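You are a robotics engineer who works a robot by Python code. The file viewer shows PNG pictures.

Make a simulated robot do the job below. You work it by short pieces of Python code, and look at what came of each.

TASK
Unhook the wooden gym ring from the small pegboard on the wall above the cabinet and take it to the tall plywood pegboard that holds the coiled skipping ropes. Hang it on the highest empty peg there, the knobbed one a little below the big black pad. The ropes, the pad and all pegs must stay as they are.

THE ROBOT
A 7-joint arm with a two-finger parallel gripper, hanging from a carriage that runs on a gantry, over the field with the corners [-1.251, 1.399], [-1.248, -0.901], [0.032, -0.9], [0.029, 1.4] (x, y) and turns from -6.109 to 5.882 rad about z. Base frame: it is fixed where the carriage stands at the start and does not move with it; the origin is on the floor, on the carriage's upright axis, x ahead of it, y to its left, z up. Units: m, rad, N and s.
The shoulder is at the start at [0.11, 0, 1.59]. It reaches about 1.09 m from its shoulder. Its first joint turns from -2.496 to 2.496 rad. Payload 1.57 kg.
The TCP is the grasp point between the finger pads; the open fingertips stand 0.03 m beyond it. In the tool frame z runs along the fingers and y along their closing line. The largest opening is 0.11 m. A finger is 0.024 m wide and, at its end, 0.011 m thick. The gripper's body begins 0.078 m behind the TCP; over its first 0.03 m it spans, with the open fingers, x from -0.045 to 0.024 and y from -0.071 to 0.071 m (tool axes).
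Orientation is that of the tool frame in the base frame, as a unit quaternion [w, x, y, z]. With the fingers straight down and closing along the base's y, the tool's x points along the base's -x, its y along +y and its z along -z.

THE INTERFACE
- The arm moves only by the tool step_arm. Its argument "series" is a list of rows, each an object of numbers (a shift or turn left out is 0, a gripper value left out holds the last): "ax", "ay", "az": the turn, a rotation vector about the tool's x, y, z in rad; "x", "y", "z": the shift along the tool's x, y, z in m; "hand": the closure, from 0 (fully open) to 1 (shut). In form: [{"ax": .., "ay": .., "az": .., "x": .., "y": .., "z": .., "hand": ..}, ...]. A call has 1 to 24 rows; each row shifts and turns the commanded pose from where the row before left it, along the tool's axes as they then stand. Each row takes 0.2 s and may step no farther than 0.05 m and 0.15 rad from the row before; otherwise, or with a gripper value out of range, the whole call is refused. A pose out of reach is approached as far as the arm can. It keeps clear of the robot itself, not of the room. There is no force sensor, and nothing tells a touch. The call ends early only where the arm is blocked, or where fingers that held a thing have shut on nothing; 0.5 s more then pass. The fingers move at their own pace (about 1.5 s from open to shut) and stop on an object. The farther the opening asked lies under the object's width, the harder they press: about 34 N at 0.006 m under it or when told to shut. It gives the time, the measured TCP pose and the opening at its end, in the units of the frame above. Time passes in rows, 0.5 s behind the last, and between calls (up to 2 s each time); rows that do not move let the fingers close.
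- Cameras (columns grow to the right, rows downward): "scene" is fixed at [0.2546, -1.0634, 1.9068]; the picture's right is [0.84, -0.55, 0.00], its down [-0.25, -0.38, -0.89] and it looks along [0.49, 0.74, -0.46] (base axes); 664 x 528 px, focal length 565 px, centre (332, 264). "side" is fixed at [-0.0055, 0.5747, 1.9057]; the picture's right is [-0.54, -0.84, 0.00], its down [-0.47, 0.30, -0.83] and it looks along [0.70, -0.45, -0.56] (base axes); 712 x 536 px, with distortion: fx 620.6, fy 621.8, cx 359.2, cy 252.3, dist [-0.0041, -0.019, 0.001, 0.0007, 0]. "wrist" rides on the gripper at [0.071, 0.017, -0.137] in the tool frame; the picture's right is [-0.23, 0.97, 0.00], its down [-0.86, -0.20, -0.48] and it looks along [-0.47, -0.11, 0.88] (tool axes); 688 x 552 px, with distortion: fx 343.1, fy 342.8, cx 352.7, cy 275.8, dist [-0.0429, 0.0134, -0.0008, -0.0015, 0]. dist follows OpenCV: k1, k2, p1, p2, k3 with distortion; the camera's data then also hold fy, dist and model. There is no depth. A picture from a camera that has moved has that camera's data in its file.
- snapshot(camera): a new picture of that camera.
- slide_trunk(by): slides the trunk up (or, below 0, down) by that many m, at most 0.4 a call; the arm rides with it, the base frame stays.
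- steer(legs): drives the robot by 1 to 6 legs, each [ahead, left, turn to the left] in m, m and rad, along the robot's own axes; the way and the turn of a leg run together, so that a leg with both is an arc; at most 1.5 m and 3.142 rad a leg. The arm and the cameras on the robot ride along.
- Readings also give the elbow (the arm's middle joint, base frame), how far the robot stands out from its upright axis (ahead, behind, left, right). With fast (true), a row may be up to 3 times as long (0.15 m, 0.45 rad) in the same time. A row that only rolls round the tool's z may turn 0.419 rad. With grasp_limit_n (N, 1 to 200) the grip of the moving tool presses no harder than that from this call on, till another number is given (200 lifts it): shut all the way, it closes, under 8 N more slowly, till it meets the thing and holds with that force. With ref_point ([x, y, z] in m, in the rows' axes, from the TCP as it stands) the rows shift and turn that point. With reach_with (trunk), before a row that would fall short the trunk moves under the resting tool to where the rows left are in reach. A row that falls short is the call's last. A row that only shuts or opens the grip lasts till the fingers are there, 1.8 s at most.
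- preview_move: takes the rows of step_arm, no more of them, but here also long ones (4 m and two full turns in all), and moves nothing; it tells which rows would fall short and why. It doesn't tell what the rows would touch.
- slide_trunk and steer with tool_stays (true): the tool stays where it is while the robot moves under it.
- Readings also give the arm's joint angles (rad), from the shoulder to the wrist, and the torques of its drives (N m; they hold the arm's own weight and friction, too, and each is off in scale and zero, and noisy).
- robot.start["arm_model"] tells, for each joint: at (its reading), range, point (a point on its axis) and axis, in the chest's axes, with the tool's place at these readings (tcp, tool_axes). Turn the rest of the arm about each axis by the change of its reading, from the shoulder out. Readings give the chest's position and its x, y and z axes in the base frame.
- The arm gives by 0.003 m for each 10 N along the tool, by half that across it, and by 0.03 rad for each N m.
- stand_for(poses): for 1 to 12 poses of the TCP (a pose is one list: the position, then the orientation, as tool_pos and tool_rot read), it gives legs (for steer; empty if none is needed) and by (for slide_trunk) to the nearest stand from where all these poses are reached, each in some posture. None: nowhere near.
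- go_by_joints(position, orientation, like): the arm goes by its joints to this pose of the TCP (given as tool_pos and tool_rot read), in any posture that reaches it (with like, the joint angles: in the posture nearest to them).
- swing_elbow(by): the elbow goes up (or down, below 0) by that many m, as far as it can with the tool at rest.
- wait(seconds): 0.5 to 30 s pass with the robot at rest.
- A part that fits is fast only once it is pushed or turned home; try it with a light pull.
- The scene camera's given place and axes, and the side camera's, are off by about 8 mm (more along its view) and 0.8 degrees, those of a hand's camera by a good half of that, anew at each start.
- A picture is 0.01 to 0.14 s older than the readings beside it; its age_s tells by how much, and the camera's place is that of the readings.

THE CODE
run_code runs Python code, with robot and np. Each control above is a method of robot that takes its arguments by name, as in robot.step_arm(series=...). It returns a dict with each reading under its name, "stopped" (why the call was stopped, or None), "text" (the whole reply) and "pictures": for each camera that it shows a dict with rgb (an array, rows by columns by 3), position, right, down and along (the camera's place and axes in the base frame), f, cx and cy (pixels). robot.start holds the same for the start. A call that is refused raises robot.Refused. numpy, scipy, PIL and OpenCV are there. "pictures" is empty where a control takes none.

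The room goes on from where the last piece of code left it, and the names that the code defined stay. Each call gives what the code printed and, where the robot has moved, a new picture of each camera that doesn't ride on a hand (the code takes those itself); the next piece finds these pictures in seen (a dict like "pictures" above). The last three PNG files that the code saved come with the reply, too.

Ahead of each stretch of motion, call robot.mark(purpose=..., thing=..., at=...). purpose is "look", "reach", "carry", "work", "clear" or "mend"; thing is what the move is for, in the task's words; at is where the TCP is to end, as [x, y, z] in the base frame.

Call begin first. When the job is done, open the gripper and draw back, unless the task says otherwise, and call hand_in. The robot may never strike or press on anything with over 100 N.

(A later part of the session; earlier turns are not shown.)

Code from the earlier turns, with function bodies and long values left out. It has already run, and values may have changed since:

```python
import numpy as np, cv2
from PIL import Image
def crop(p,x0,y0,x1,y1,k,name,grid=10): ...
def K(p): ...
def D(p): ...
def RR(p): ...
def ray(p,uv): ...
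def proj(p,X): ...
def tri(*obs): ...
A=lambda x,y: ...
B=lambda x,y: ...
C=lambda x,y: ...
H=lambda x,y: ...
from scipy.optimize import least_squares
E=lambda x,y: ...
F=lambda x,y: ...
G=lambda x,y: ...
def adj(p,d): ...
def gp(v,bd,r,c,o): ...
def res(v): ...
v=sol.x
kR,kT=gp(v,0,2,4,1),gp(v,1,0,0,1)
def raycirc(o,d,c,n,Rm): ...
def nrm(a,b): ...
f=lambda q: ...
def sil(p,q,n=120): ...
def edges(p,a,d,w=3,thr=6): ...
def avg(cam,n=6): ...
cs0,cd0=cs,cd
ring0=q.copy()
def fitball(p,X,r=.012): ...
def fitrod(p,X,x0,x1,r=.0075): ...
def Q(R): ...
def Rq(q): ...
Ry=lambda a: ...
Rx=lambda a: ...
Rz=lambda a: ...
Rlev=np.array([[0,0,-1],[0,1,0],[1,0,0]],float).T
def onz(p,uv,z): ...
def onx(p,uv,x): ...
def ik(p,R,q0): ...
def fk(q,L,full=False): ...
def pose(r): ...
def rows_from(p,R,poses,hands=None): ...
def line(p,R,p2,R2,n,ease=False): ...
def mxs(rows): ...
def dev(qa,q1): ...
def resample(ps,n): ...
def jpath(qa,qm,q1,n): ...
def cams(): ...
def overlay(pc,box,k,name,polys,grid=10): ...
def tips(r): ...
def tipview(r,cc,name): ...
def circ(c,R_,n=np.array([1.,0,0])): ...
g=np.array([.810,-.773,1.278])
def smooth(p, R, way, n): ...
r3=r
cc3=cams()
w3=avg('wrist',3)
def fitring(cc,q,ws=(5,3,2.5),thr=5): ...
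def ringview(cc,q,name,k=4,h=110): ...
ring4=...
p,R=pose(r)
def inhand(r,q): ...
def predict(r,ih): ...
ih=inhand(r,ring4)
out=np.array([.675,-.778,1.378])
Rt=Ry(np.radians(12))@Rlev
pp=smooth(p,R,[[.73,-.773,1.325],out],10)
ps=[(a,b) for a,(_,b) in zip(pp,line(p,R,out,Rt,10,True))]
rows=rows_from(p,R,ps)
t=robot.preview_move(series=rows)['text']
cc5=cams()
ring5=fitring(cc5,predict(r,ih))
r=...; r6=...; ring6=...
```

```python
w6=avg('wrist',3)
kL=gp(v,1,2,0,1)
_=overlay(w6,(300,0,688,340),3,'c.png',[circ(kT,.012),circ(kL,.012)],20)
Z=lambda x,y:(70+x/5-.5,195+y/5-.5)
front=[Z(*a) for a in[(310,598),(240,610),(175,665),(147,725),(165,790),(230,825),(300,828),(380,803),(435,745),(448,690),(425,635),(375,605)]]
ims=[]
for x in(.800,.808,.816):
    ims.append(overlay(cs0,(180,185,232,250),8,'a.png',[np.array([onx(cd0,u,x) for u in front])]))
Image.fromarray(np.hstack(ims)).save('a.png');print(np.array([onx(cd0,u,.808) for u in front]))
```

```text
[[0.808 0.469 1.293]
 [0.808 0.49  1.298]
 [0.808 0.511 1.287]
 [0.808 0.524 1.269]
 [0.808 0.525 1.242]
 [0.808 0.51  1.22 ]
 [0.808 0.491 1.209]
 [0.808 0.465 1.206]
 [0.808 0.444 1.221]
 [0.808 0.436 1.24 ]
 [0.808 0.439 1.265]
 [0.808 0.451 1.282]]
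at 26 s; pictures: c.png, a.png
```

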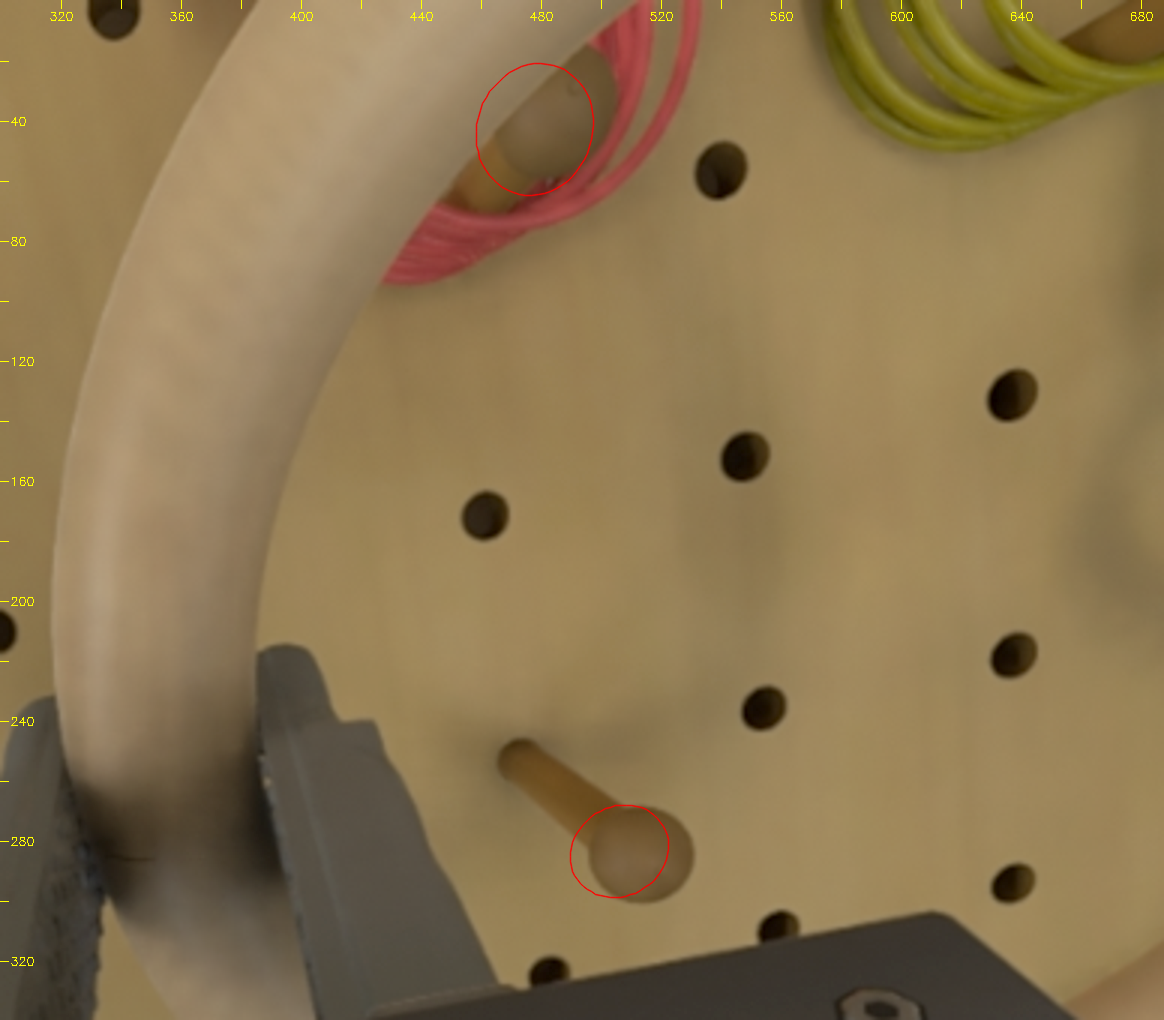

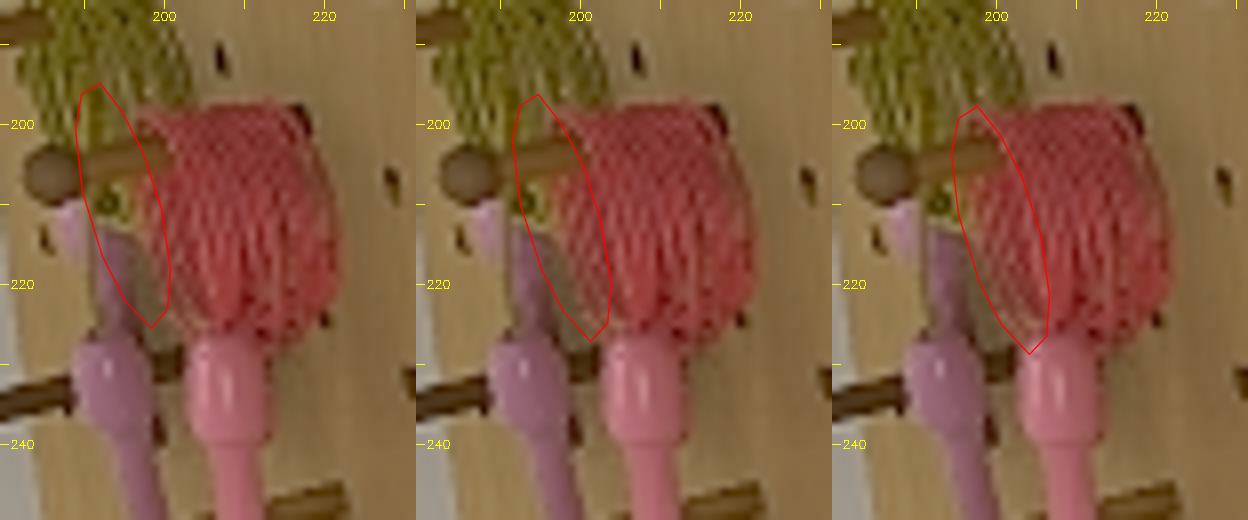

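```python
kT=np.array([.7716,.4709,1.4397]);kL=np.array([.7717,.4709,1.2797])
def topof(q):
    n=nrm(q[3],q[4]);u=np.array([0,0,1.])-n*n[2];u/=np.linalg.norm(u);return q[:3]+.104*u
def ringat(T,tilt):
    t=np.radians(tilt);return np.r_[np.array(T)-.104*np.array([np.sin(t),0,np.cos(t)]),0,-t,.104,.014]
def gaps(q):
    n=nrm(q[3],q[4]);u=np.cross(n,[0,0,1]);u/=np.linalg.norm(u);w=np.cross(n,u);t=np.linspace(0,2*np.pi,1441)[:,None];Pt=q[:3]+.104*(np.cos(t)*u+np.sin(t)*w);o=[]
    for k in(kT,kL):
        d=Pt-k;o.append(np.linalg.norm(d,axis=1).min()-.026);d[:,0]=np.minimum(d[:,0],0);o.append(np.linalg.norm(d,axis=1).min()-.021)
    return (np.array(o)*1000).round(1)   # top knob, top peg, low knob, low peg
def toolfor(r,q,T,tilt):
    p,R=pose(r);dR=Ry(np.radians(tilt)+q[4])@Rz(-q[3]);return np.array(T)+dR@(p-topof(q)),dR@R
T0=topof(ring6);Tg=np.array([.790,.4709,1.4645])
Ts=smooth(T0,None,[[.76,.4709,1.482],[.786,.4709,1.483],Tg],12);tl=np.r_[np.linspace(12,14.5,6)[1:],[14.5]*4,14,13,12.5]
for T,t in zip(Ts,tl): print(T.round(4),t,gaps(ringat(T,t)))
ps=[toolfor(r,ring6,T,t) for T,t in zip(Ts,tl)];p,R=pose(r)
fin=toolfor(r,ring6,[.790,.4709,1.4607],0)
t=robot.preview_move(series=rows_from(p,R,ps+[fin]))['text'];print(t);assert t.startswith('every')
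assert min(gaps(ringat(T,t)).min() for T,t in zip(Ts,tl))>3
robot.mark(purpose='carry',thing='wooden gym ring',at=fin[0].tolist())
r=robot.step_arm(series=rows_from(p,R,ps));print(r['text'],ps[-1][0])
cc7=cams();ring7=fitring(cc7,predict(r,inhand(r6,ring6)),(3,2.5,2.5));r7=r;print(topof(ring7),gaps(ring7),inhand(r,ring7));ringview(cc7,ring7,'a.png',4,95)
w7=avg('wrist',3);Image.fromarray(w7['rgb']).save('c.png')
```

```text
[0.7113 0.4758 1.4818] 12.5 [47.5 52.5 79.4 84.4]
[0.7215 0.4748 1.4819] 13.0 [39.4 44.4 71.  76. ]
[0.7332 0.4738 1.4818] 13.5 [31.  36.  61.1 66.1]
[0.7452 0.4729 1.4817] 14.0 [23.6 28.6 50.8 55.8]
[0.7565 0.4722 1.4812] 14.5 [18.1 23.1 41.3 46.3]
[0.7665 0.4716 1.4802] 14.5 [14.8 19.8 31.3 36.3]
[0.7746 0.4712 1.4785] 14.5 [12.9 17.8 23.2 28.2]
[0.7808 0.471  1.4761] 14.5 [11.6 15.4 17.2 22.2]
[0.7851 0.4709 1.4732] 14.5 [10.1 12.5 13.4 18.4]
[0.7878 0.4709 1.47  ] 14.0 [ 8.4  9.3 10.1 15.1]
[0.7893 0.4709 1.4669] 13.0 [ 6.5  6.2  7.  12. ]
[0.79   0.4709 1.4645] 12.5 [ 4.9  3.8  6.4 11.4]
every row is in reach
clock: 29.1
tool_pos: [0.7635, 0.3676, 1.363]
tool_rot: [0.626, 0.001, 0.78, 0.001]
gripper_width: 0.0274
joint angles: [-0.431, 0.325, 0.377, 0.288, 0.394, -0.283, 0.087]
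joint torques: [-0.75, 23.8, 5.38, 9.1, 0.14, 3.11, 0.36]
elbow: [0.3078, 0.3572, 1.3152]
joints allow a turn about the tool's z of: [3.142, -2.967]
trunk travel left (down, up): [-0.443, 0.152]
robot x, y, heading: [-0.2011, 0.3723, -0.0]
stands out: [0.995, 0.14, 0.127, 0.101]
chest position: [-0.2005, 0.369, 1.5045]
chest axes: [[1.0, -0.0031, -0.0004], [0.0031, 1.0, 0.0], [0.0004, 0.0, 1.0]] [0.76332719 0.36754316 1.36421355]
ring [0.7671 0.4711 1.3621] yaw,tilt deg [ -0.14 -12.49] 447 med mm 0.67
[0.78962775 0.4710584  1.46363042] [ 4.   2.9  7.1 12.1] (array([0.00039074, 0.10351273, 0.00378253]), array([-0.00024894, -0.00274618,  0.9999962 ]))
at 29 s; pictures: scene, side, a.png, c.png
```

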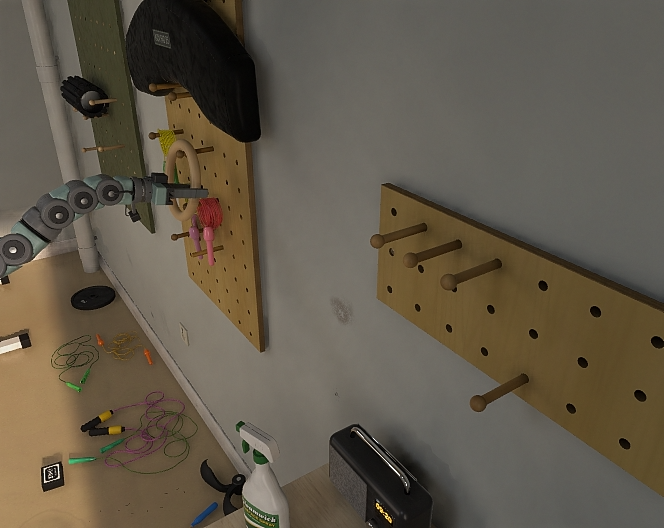

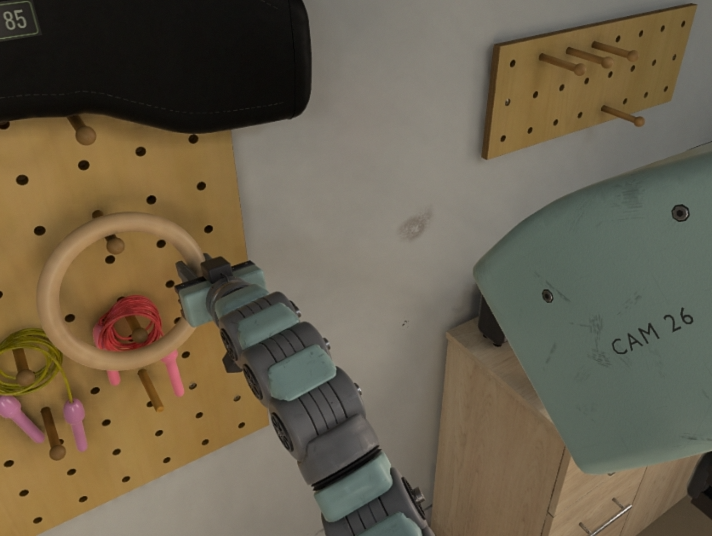

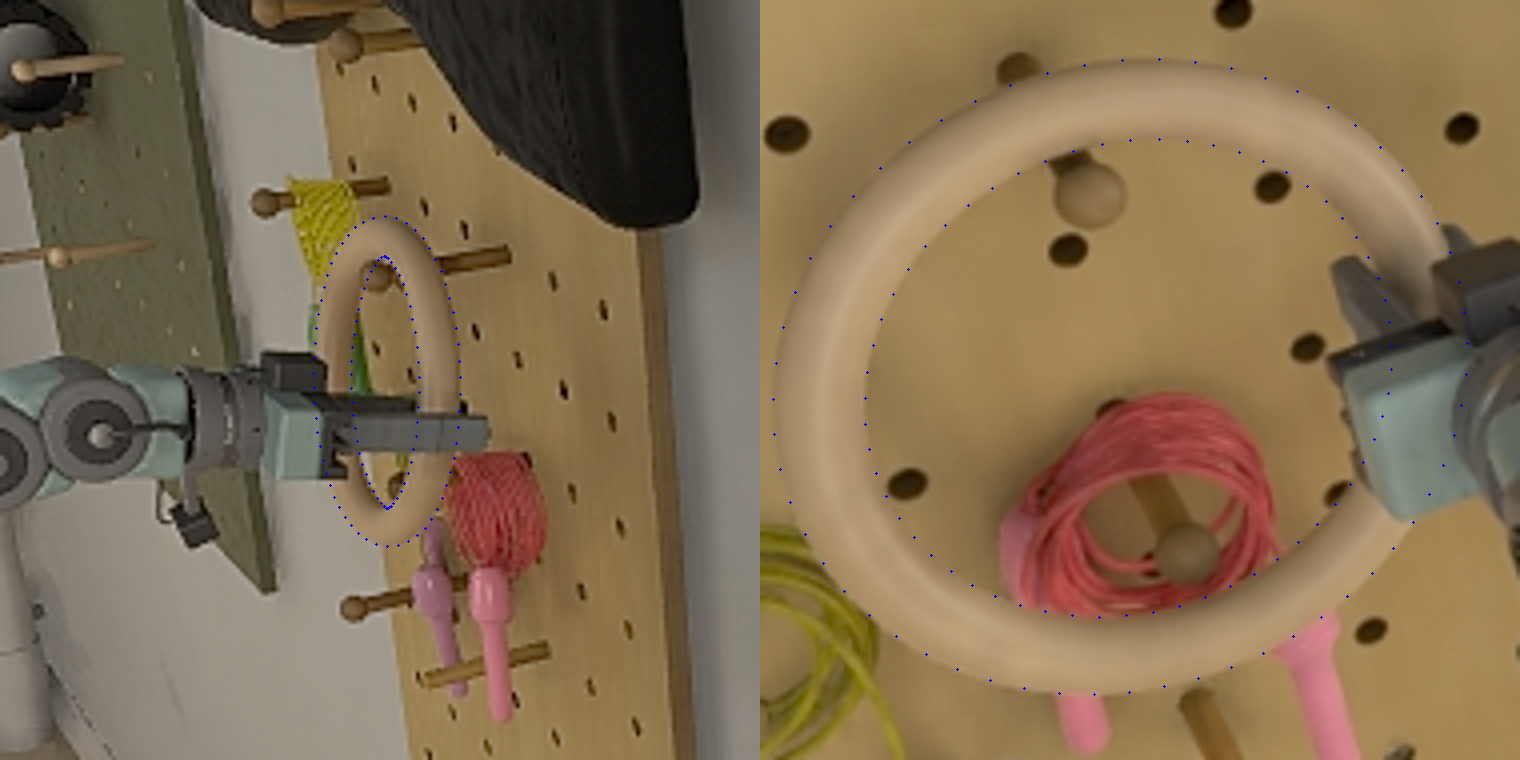

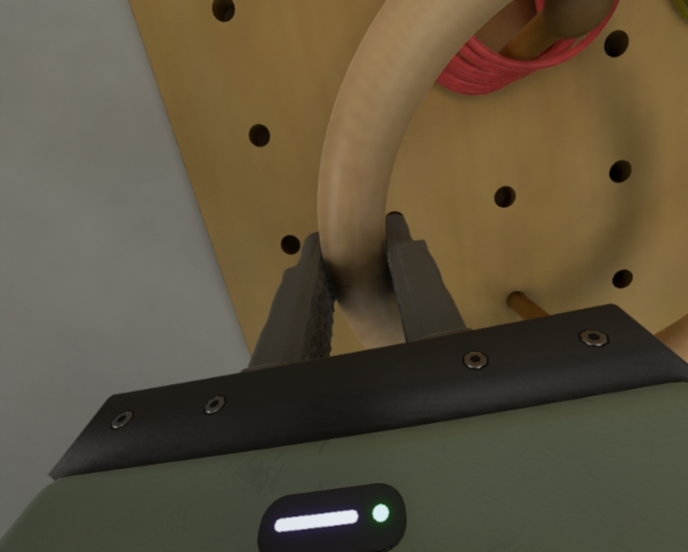

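```python
Tg=np.array([.789,.4709,1.4601]);T0=topof(ring7)
seq=[((T0+Tg)/2,12),(Tg,11),(Tg,9.7),(Tg,8.4),(Tg,7.2),(Tg,6.2),(Tg,5.3),(Tg,4.4),(Tg,3.5)]
for T,t in seq: print(t,gaps(ringat(T,t)))
ps=[toolfor(r,ring7,T,t) for T,t in seq];p,R=pose(r);ih=inhand(r7,ring7)
r=robot.step_arm(series=rows_from(p,R,ps));print(r['text'],ps[-1][0])
cc8=cams();ring8=fitring(cc8,predict(r,ih),(4,2.5,2.5));r8=r;print(topof(ring8),gaps(ring8),inhand(r,ring8));ringview(cc8,ring8,'a.png',4,95)
w8=avg('wrist',3);Image.fromarray(w8['rgb']).save('c.png')
if r['stopped'] is None and abs(np.degrees(-ring8[4])-3.5)<.9 and np.linalg.norm(topof(ring8)-Tg)<.003:
    T0=topof(ring8);Tf=np.array([.791,.4709,1.4605]);t0=np.degrees(-ring8[4])
    ps=[toolfor(r,ring8,T0+(Tf-T0)*k,t0*(1-k)) for k in(1/3,2/3,1)];p,R=pose(r)
    r=robot.step_arm(series=rows_from(p,R,ps));print(r['text'],ps[-1][0])
    cc9=cams();ring9=fitring(cc9,predict(r,ih),(4,2.5,2.5));r9=r;print(topof(ring9),gaps(ring9),inhand(r,ring9));ringview(cc9,ring9,'b.png',4,95)
    w9=avg('wrist',3);Image.fromarray(w9['rgb']).save('c.png')
```

```text
12 [ 2.4  1.2  7.3 12.3]
11 [ 0.8 -0.6  6.7 11.7]
9.7 [ 0.8 -0.6  4.4  9.4]
8.4 [ 0.8 -0.6  2.5  7.5]
7.2 [ 0.8 -0.6  1.4  6.4]
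6.2 [ 0.8 -0.6  0.9  5.9]
5.3 [ 0.8 -0.6  0.8  5.8]
4.4 [ 0.8 -0.6  1.   6. ]
3.5 [ 0.8 -0.6  1.6  6.2]
clock: 31.2
tool_pos: [0.7769, 0.3673, 1.3575]
tool_rot: [0.684, 0.0, 0.729, 0.006]
gripper_width: 0.0273
joint angles: [-0.421, 0.314, 0.349, 0.258, 0.389, -0.182, 0.054]
joint torques: [-0.64, 21.03, 7.02, 5.56, -0.24, 1.96, 0.07]
elbow: [0.3066, 0.3587, 1.2879]
joints allow a turn about the tool's z of: [4.014, -2.967]
trunk travel left (down, up): [-0.443, 0.152]
robot x, y, heading: [-0.2011, 0.3724, -0.0]
stands out: [1.008, 0.14, 0.125, 0.1]
chest position: [-0.2005, 0.3691, 1.5045]
chest axes: [[1.0, -0.0029, -0.0004], [0.0029, 1.0, 0.0001], [0.0004, -0.0001, 1.0]] [0.77916888 0.36737665 1.35666381]
ring [0.7765 0.4707 1.3574] yaw,tilt deg [ 3.08 -6.22] 443 med mm 0.61
[0.78777076 0.47134061 1.46077052] [0.6 0.1 0.5 5.5] (array([0.00099067, 0.10343044, 0.00052887]), array([0.04540019, 0.04423892, 0.99798885]))
at 31 s; pictures: scene, side, a.png, c.png
```

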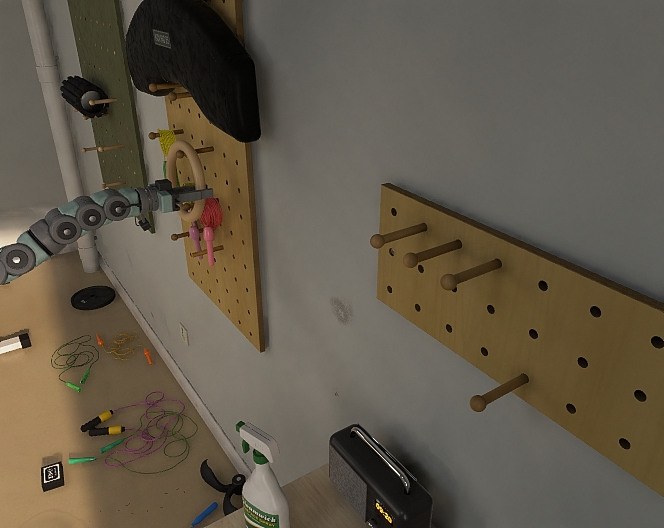

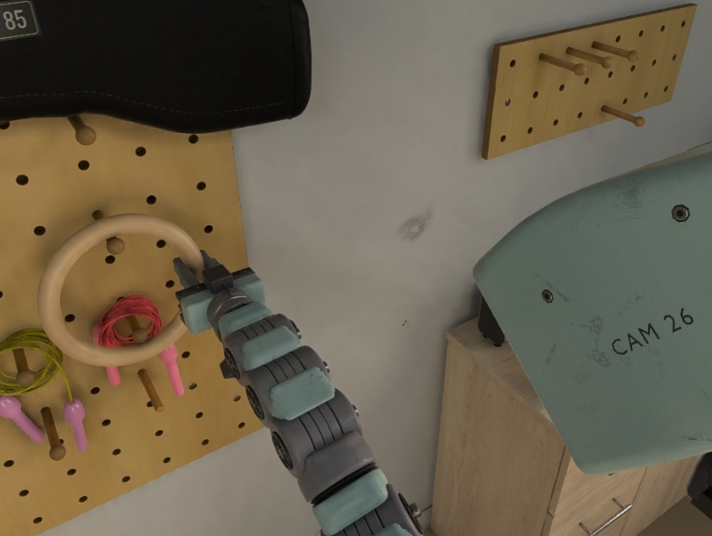

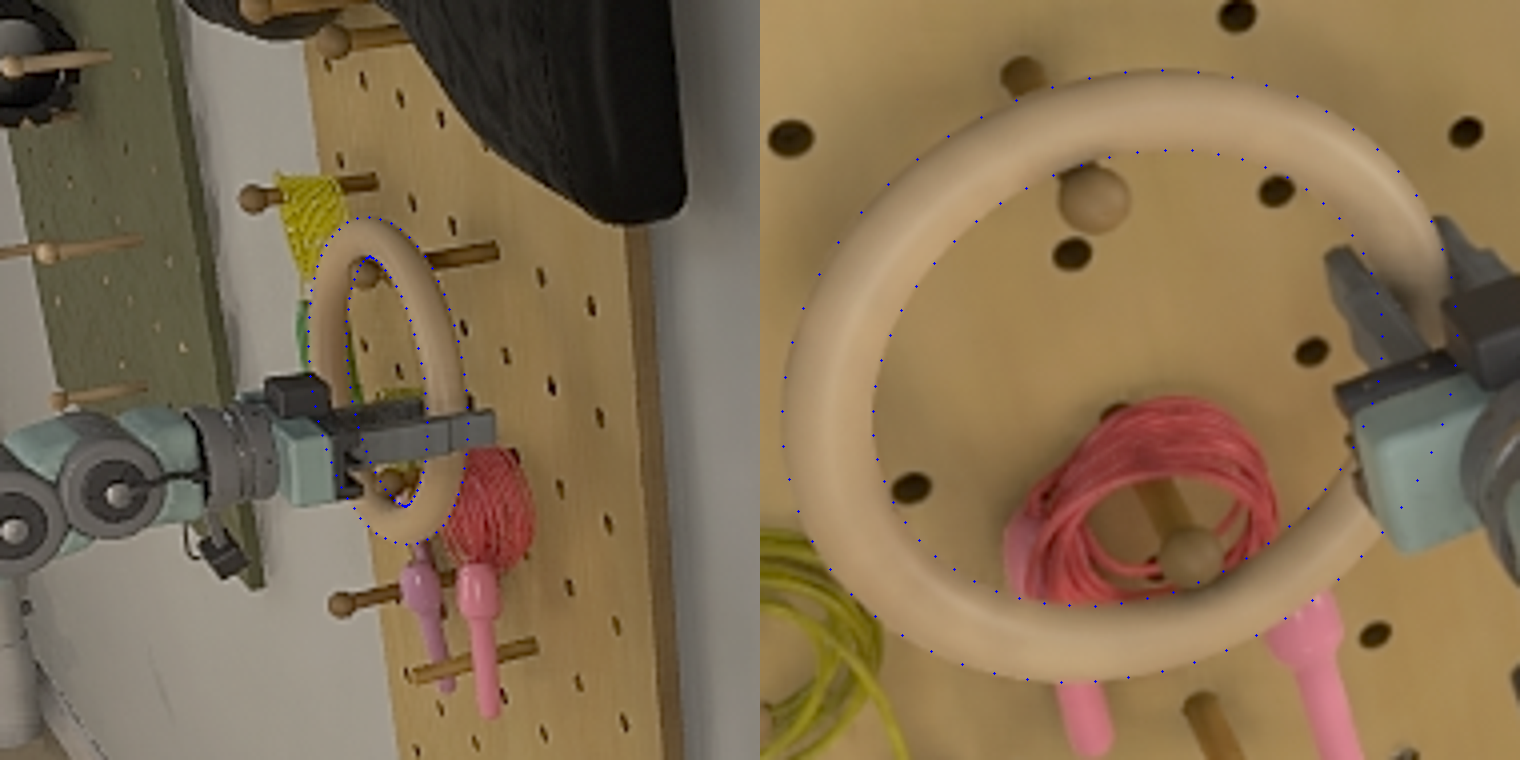

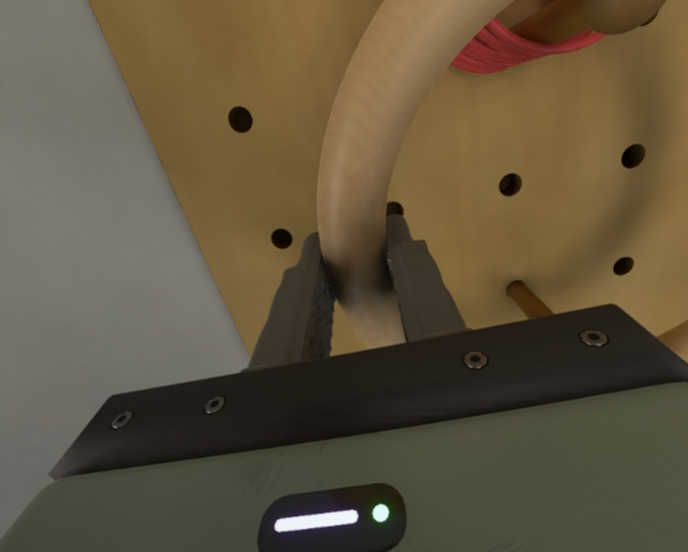

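```python
print('knobs',fitball(cc8[1],kT),fitball(cc8[1],kL),fitball(cc8[0],kR))
p,R=pose(r);T8=topof(ring8);ih=inhand(r8,ring8)
ph=[.008,.016,.008,0,-.008,-.016,-.022,-.014,-.006,.002,.008,.002]
ps=[]
for i,f_ in enumerate(ph):
    k=(i+1)/len(ph);pp=p+[.004*max(0,(k-.2)/.8),0,0]
    ps.append((T8+Rx(f_)@(pp-T8),Rx(f_)@Ry(np.radians(-4*k))@R))
rows=rows_from(p,R,ps);print(robot.preview_move(series=rows)['text'])
robot.mark(purpose='carry',thing='wooden gym ring',at=ps[-1][0].tolist())
r=robot.step_arm(series=rows);print(r['text'],ps[-1][0])
cc9=cams();ring9=fitring(cc9,(predict(r,ih)+ring8)/2,(5,3,2.5));r9=r;print(topof(ring9),gaps(ring9),inhand(r,ring9));ringview(cc9,ring9,'b.png',4,95)
w9=avg('wrist',3);Image.fromarray(w9['rgb']).save('c.png')
```

```text
knobs (array([0.7714, 0.4709, 1.4394]), np.float64(0.0118), 48) (array([0.7718, 0.4709, 1.2798]), np.float64(0.0117), 48) (array([ 0.7718, -0.6691,  1.3604]), np.float64(0.0117), 48)
every row is in reach
clock: 33.9
tool_pos: [0.7828, 0.3676, 1.3586]
tool_rot: [0.708, 0.0, 0.706, 0.002]
gripper_width: 0.0273
joint angles: [-0.422, 0.314, 0.337, 0.241, 0.372, -0.138, 0.042]
joint torques: [-1.83, 24.11, 4.96, 10.28, 0.2, 3.37, 0.42]
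elbow: [0.3107, 0.3653, 1.2806]
joints allow a turn about the tool's z of: [4.887, -2.967]
trunk travel left (down, up): [-0.443, 0.152]
robot x, y, heading: [-0.2011, 0.3723, -0.0]
stands out: [1.013, 0.14, 0.125, 0.101]
chest position: [-0.2004, 0.3688, 1.5045]
chest axes: [[1.0, -0.0031, -0.0003], [0.0031, 1.0, -0.0002], [0.0003, 0.0002, 1.0]] [0.7809     0.36750675 1.35729213]
ring [0.7799 0.47   1.3572] yaw,tilt deg [ 3.82 -3.95] 447 med mm 0.55
[0.78706719 0.47045065 1.46092756] [0.2 0.2 0.3 5.3] (array([ 0.00170758,  0.10237692, -0.00259137]), array([0.07184231, 0.06345536, 0.99539545]))
at 34 s; pictures: scene, side, b.png, c.png
```

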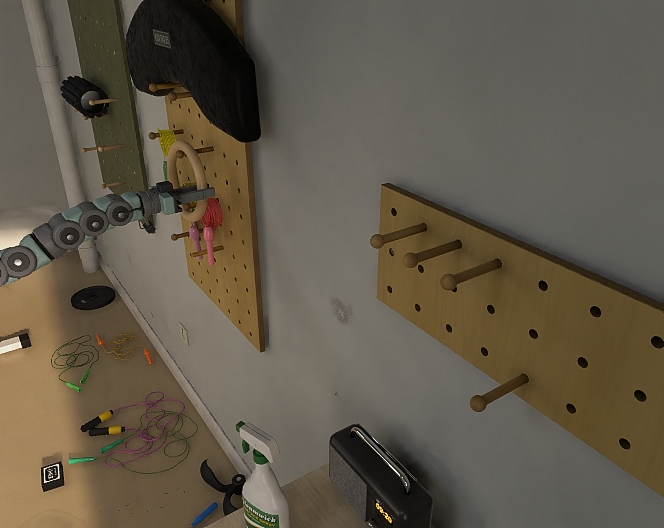

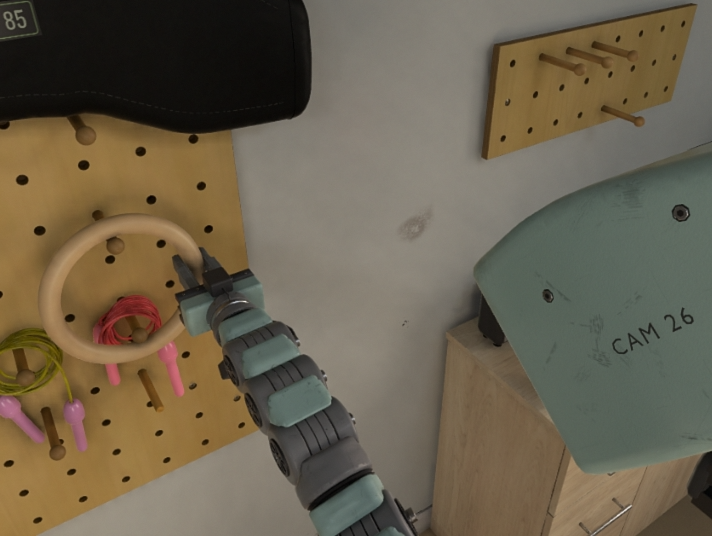

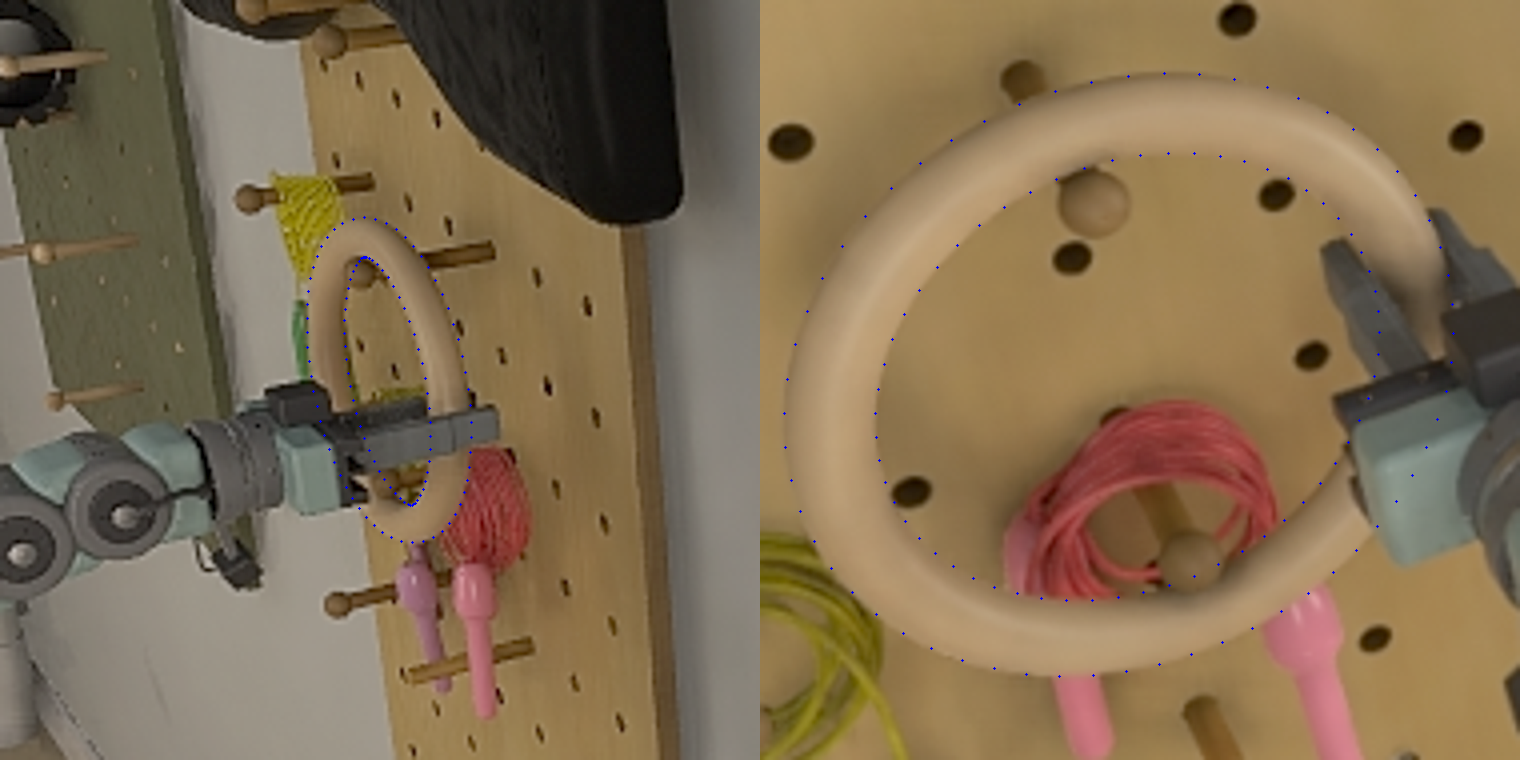

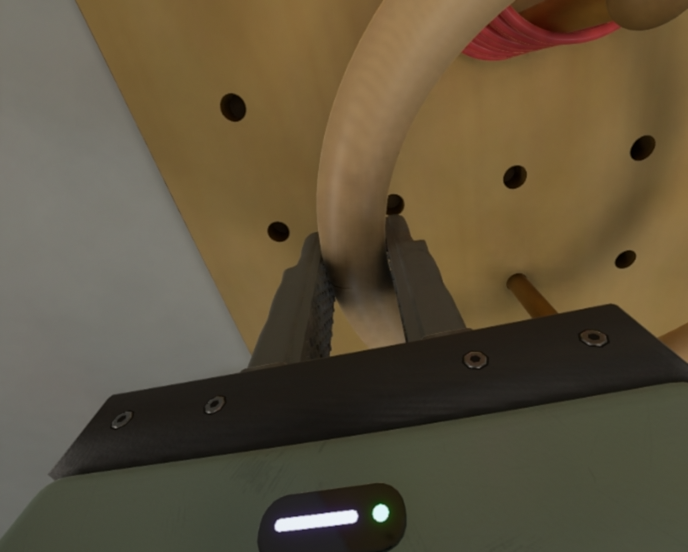

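```python
p,R=pose(r);ih=inhand(r9,ring9)
pf,Rf=toolfor(r,ring9,[.7912,.4709,1.4603],0)
ps=line(p,R,pf,Rf,5);rows=rows_from(p,R,ps);t=robot.preview_move(series=rows)['text'];print(t);assert t.startswith('every')
robot.mark(purpose='carry',thing='wooden gym ring',at=pf.tolist())
r=robot.step_arm(series=rows);print(r['text'],pf)
cc10=cams();ring10=fitring(cc10,predict(r,ih),(5,3,2.5));r10=r;print(topof(ring10),gaps(ring10),inhand(r,ring10));ringview(cc10,ring10,'b.png',4,95)
```

```text
every row is in reach
clock: 35.3
tool_pos: [0.7875, 0.3666, 1.3565]
tool_rot: [0.735, 0.025, 0.677, -0.019]
gripper_width: 0.0273
joint angles: [-0.634, 0.326, 0.435, 0.171, 0.225, -0.056, 0.234]
joint torques: [-0.56, 16.74, 6.38, 5.56, -0.06, 0.87, 0.04]
elbow: [0.309, 0.3919, 1.2862]
joints allow a turn about the tool's z of: [6.109, -3.316]
trunk travel left (down, up): [-0.443, 0.152]
robot x, y, heading: [-0.2011, 0.3723, -0.0]
stands out: [1.019, 0.14, 0.155, 0.106]
chest position: [-0.2003, 0.3691, 1.5045]
chest axes: [[1.0, -0.0032, -0.0001], [0.0032, 1.0, 0.0002], [0.0001, -0.0002, 1.0]] [0.7871604  0.36856222 1.35745034]
ring [0.7906 0.4702 1.357 ] yaw,tilt deg [-0.02  0.59] 452 med mm 0.63
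[0.78955302 0.47020005 1.46102113] [1.9 0.3 7.3 5.7] (array([ 0.00034539,  0.10359404, -0.00332689]), array([0.07194631, 0.06154507, 0.99550788]))
at 35 s; pictures: scene, side, b.png
```

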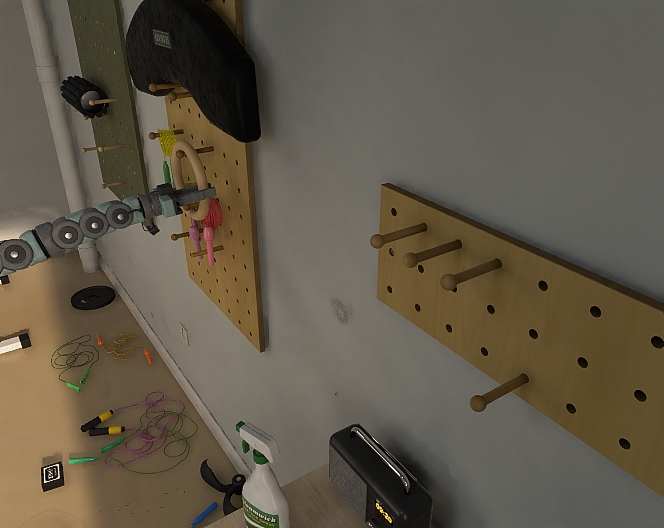

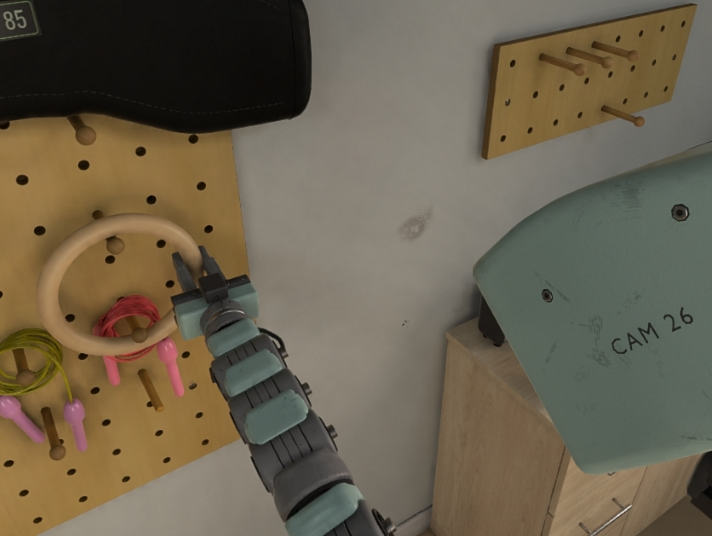

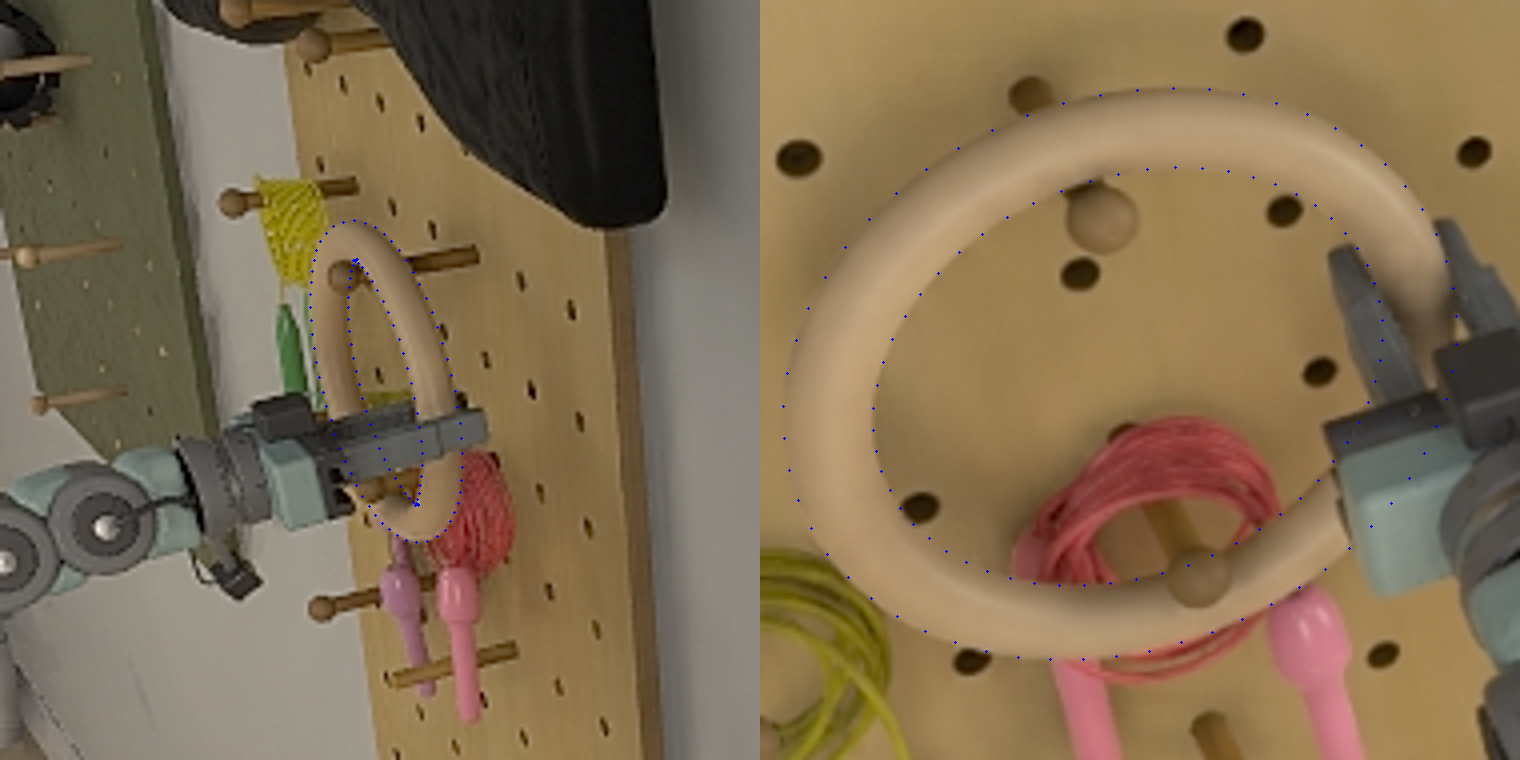

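```python
p,R=pose(r);back=p+[-.14,.004,0]
ps=line(p,R,back,R,6,True);rows=[dict(hand=.45)]+rows_from(p,R,ps,[0]*6)
t=robot.preview_move(series=rows)['text'];print(t);assert t.startswith('every')
robot.mark(purpose='clear',thing='wooden gym ring',at=back.tolist())
r=robot.step_arm(series=rows);print(r['text'])
cc11=cams();ring11=fitring(cc11,ring10,(5,3,2.5));print(topof(ring11),gaps(ring11));ringview(cc11,ring11,'b.png',4,95)
print('knobs',fitball(cc11[1],kT),fitball(cc11[1],kL),fitball(cc11[0],kR))
dif=[np.clip(np.abs(a['rgb'].astype(float)-b['rgb'].astype(float)*np.median(a['rgb']/(b['rgb']+.5)))*4,0,255).astype(np.uint8)[:528] for a,b in zip(cc11,(cs0,cd0))]
Image.fromarray(np.hstack(dif)).save('a.png');Image.fromarray(avg('wrist',2)['rgb']).save('c.png')
```

```text
every row is in reach
clock: 38.4
tool_pos: [0.6469, 0.3723, 1.3554]
tool_rot: [0.733, 0.026, 0.679, -0.023]
gripper_width: 0.1094
joint angles: [-0.41, 0.14, 0.508, 0.443, 0.007, -0.258, 0.894]
joint torques: [-1.16, 14.24, 6.27, 3.66, -0.97, 0.59, 0.01]
elbow: [0.2092, 0.2979, 1.2352]
joints allow a turn about the tool's z of: [3.84, -4.014]
trunk travel left (down, up): [-0.443, 0.152]
robot x, y, heading: [-0.2011, 0.3724, -0.0]
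stands out: [0.883, 0.14, 0.106, 0.159]
chest position: [-0.2002, 0.369, 1.5045]
chest axes: [[1.0, -0.003, -0.0001], [0.003, 1.0, -0.0001], [0.0001, 0.0001, 1.0]]
ring [0.7894 0.4709 1.3569] yaw,tilt deg [ 0.08 -0.36] 462 med mm 0.48
[0.79005755 0.47090202 1.46086571] [2.1 0.2 5.8 5.8]
knobs (array([0.7714, 0.4709, 1.4394]), np.float64(0.0118), 48) (array([0.7715, 0.471 , 1.2795]), np.float64(0.0119), 48) (array([ 0.7718, -0.6691,  1.3604]), np.float64(0.0117), 48)
at 38 s; pictures: scene, side, b.png, a.png, c.png
```

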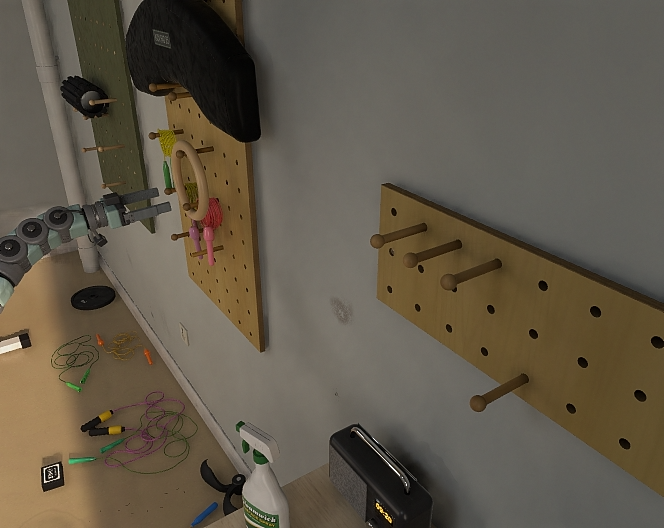

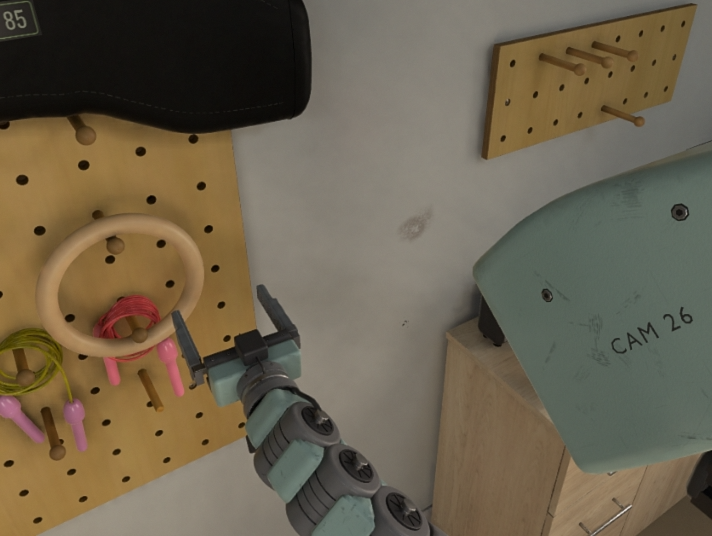

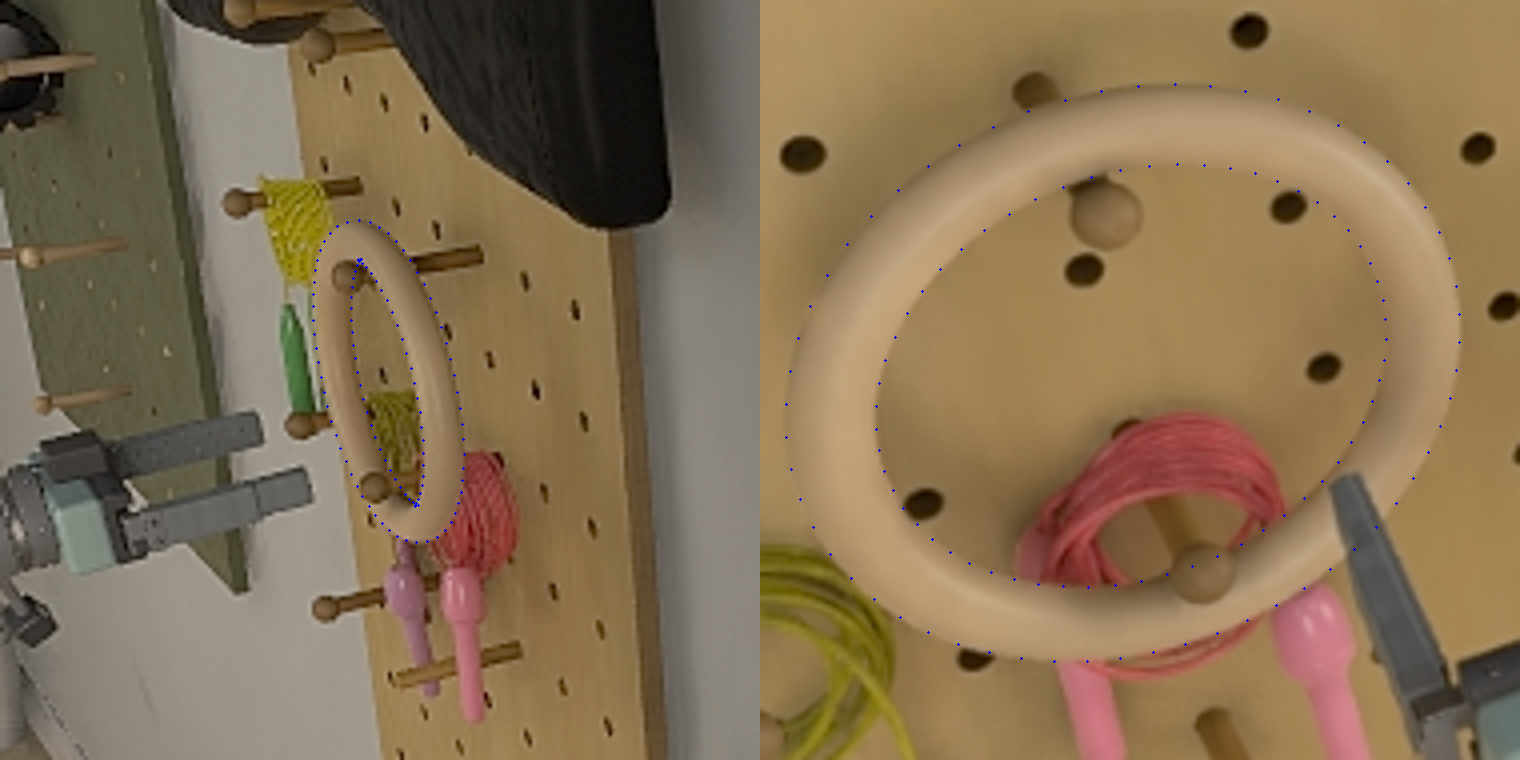

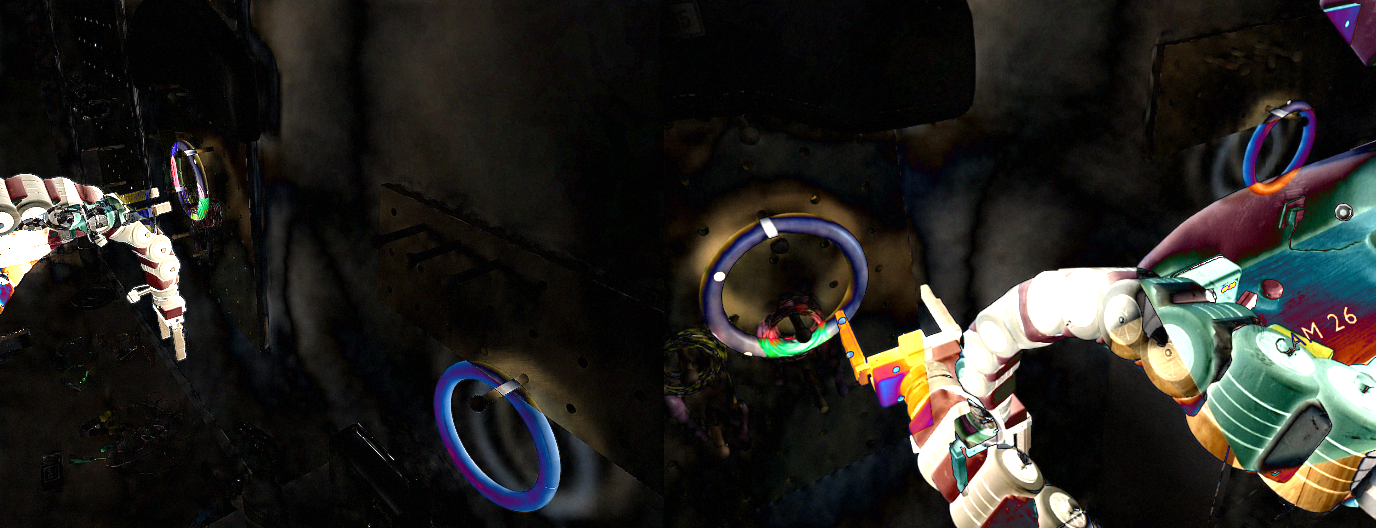

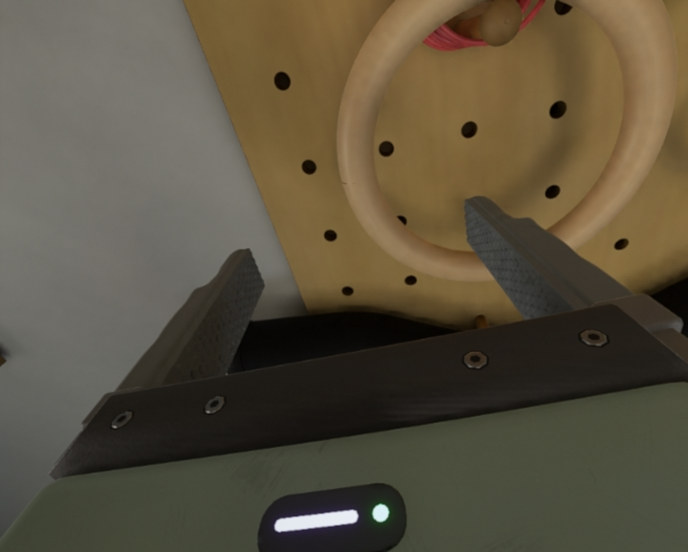

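Request:
hand_in()

```text
Handed in.
```

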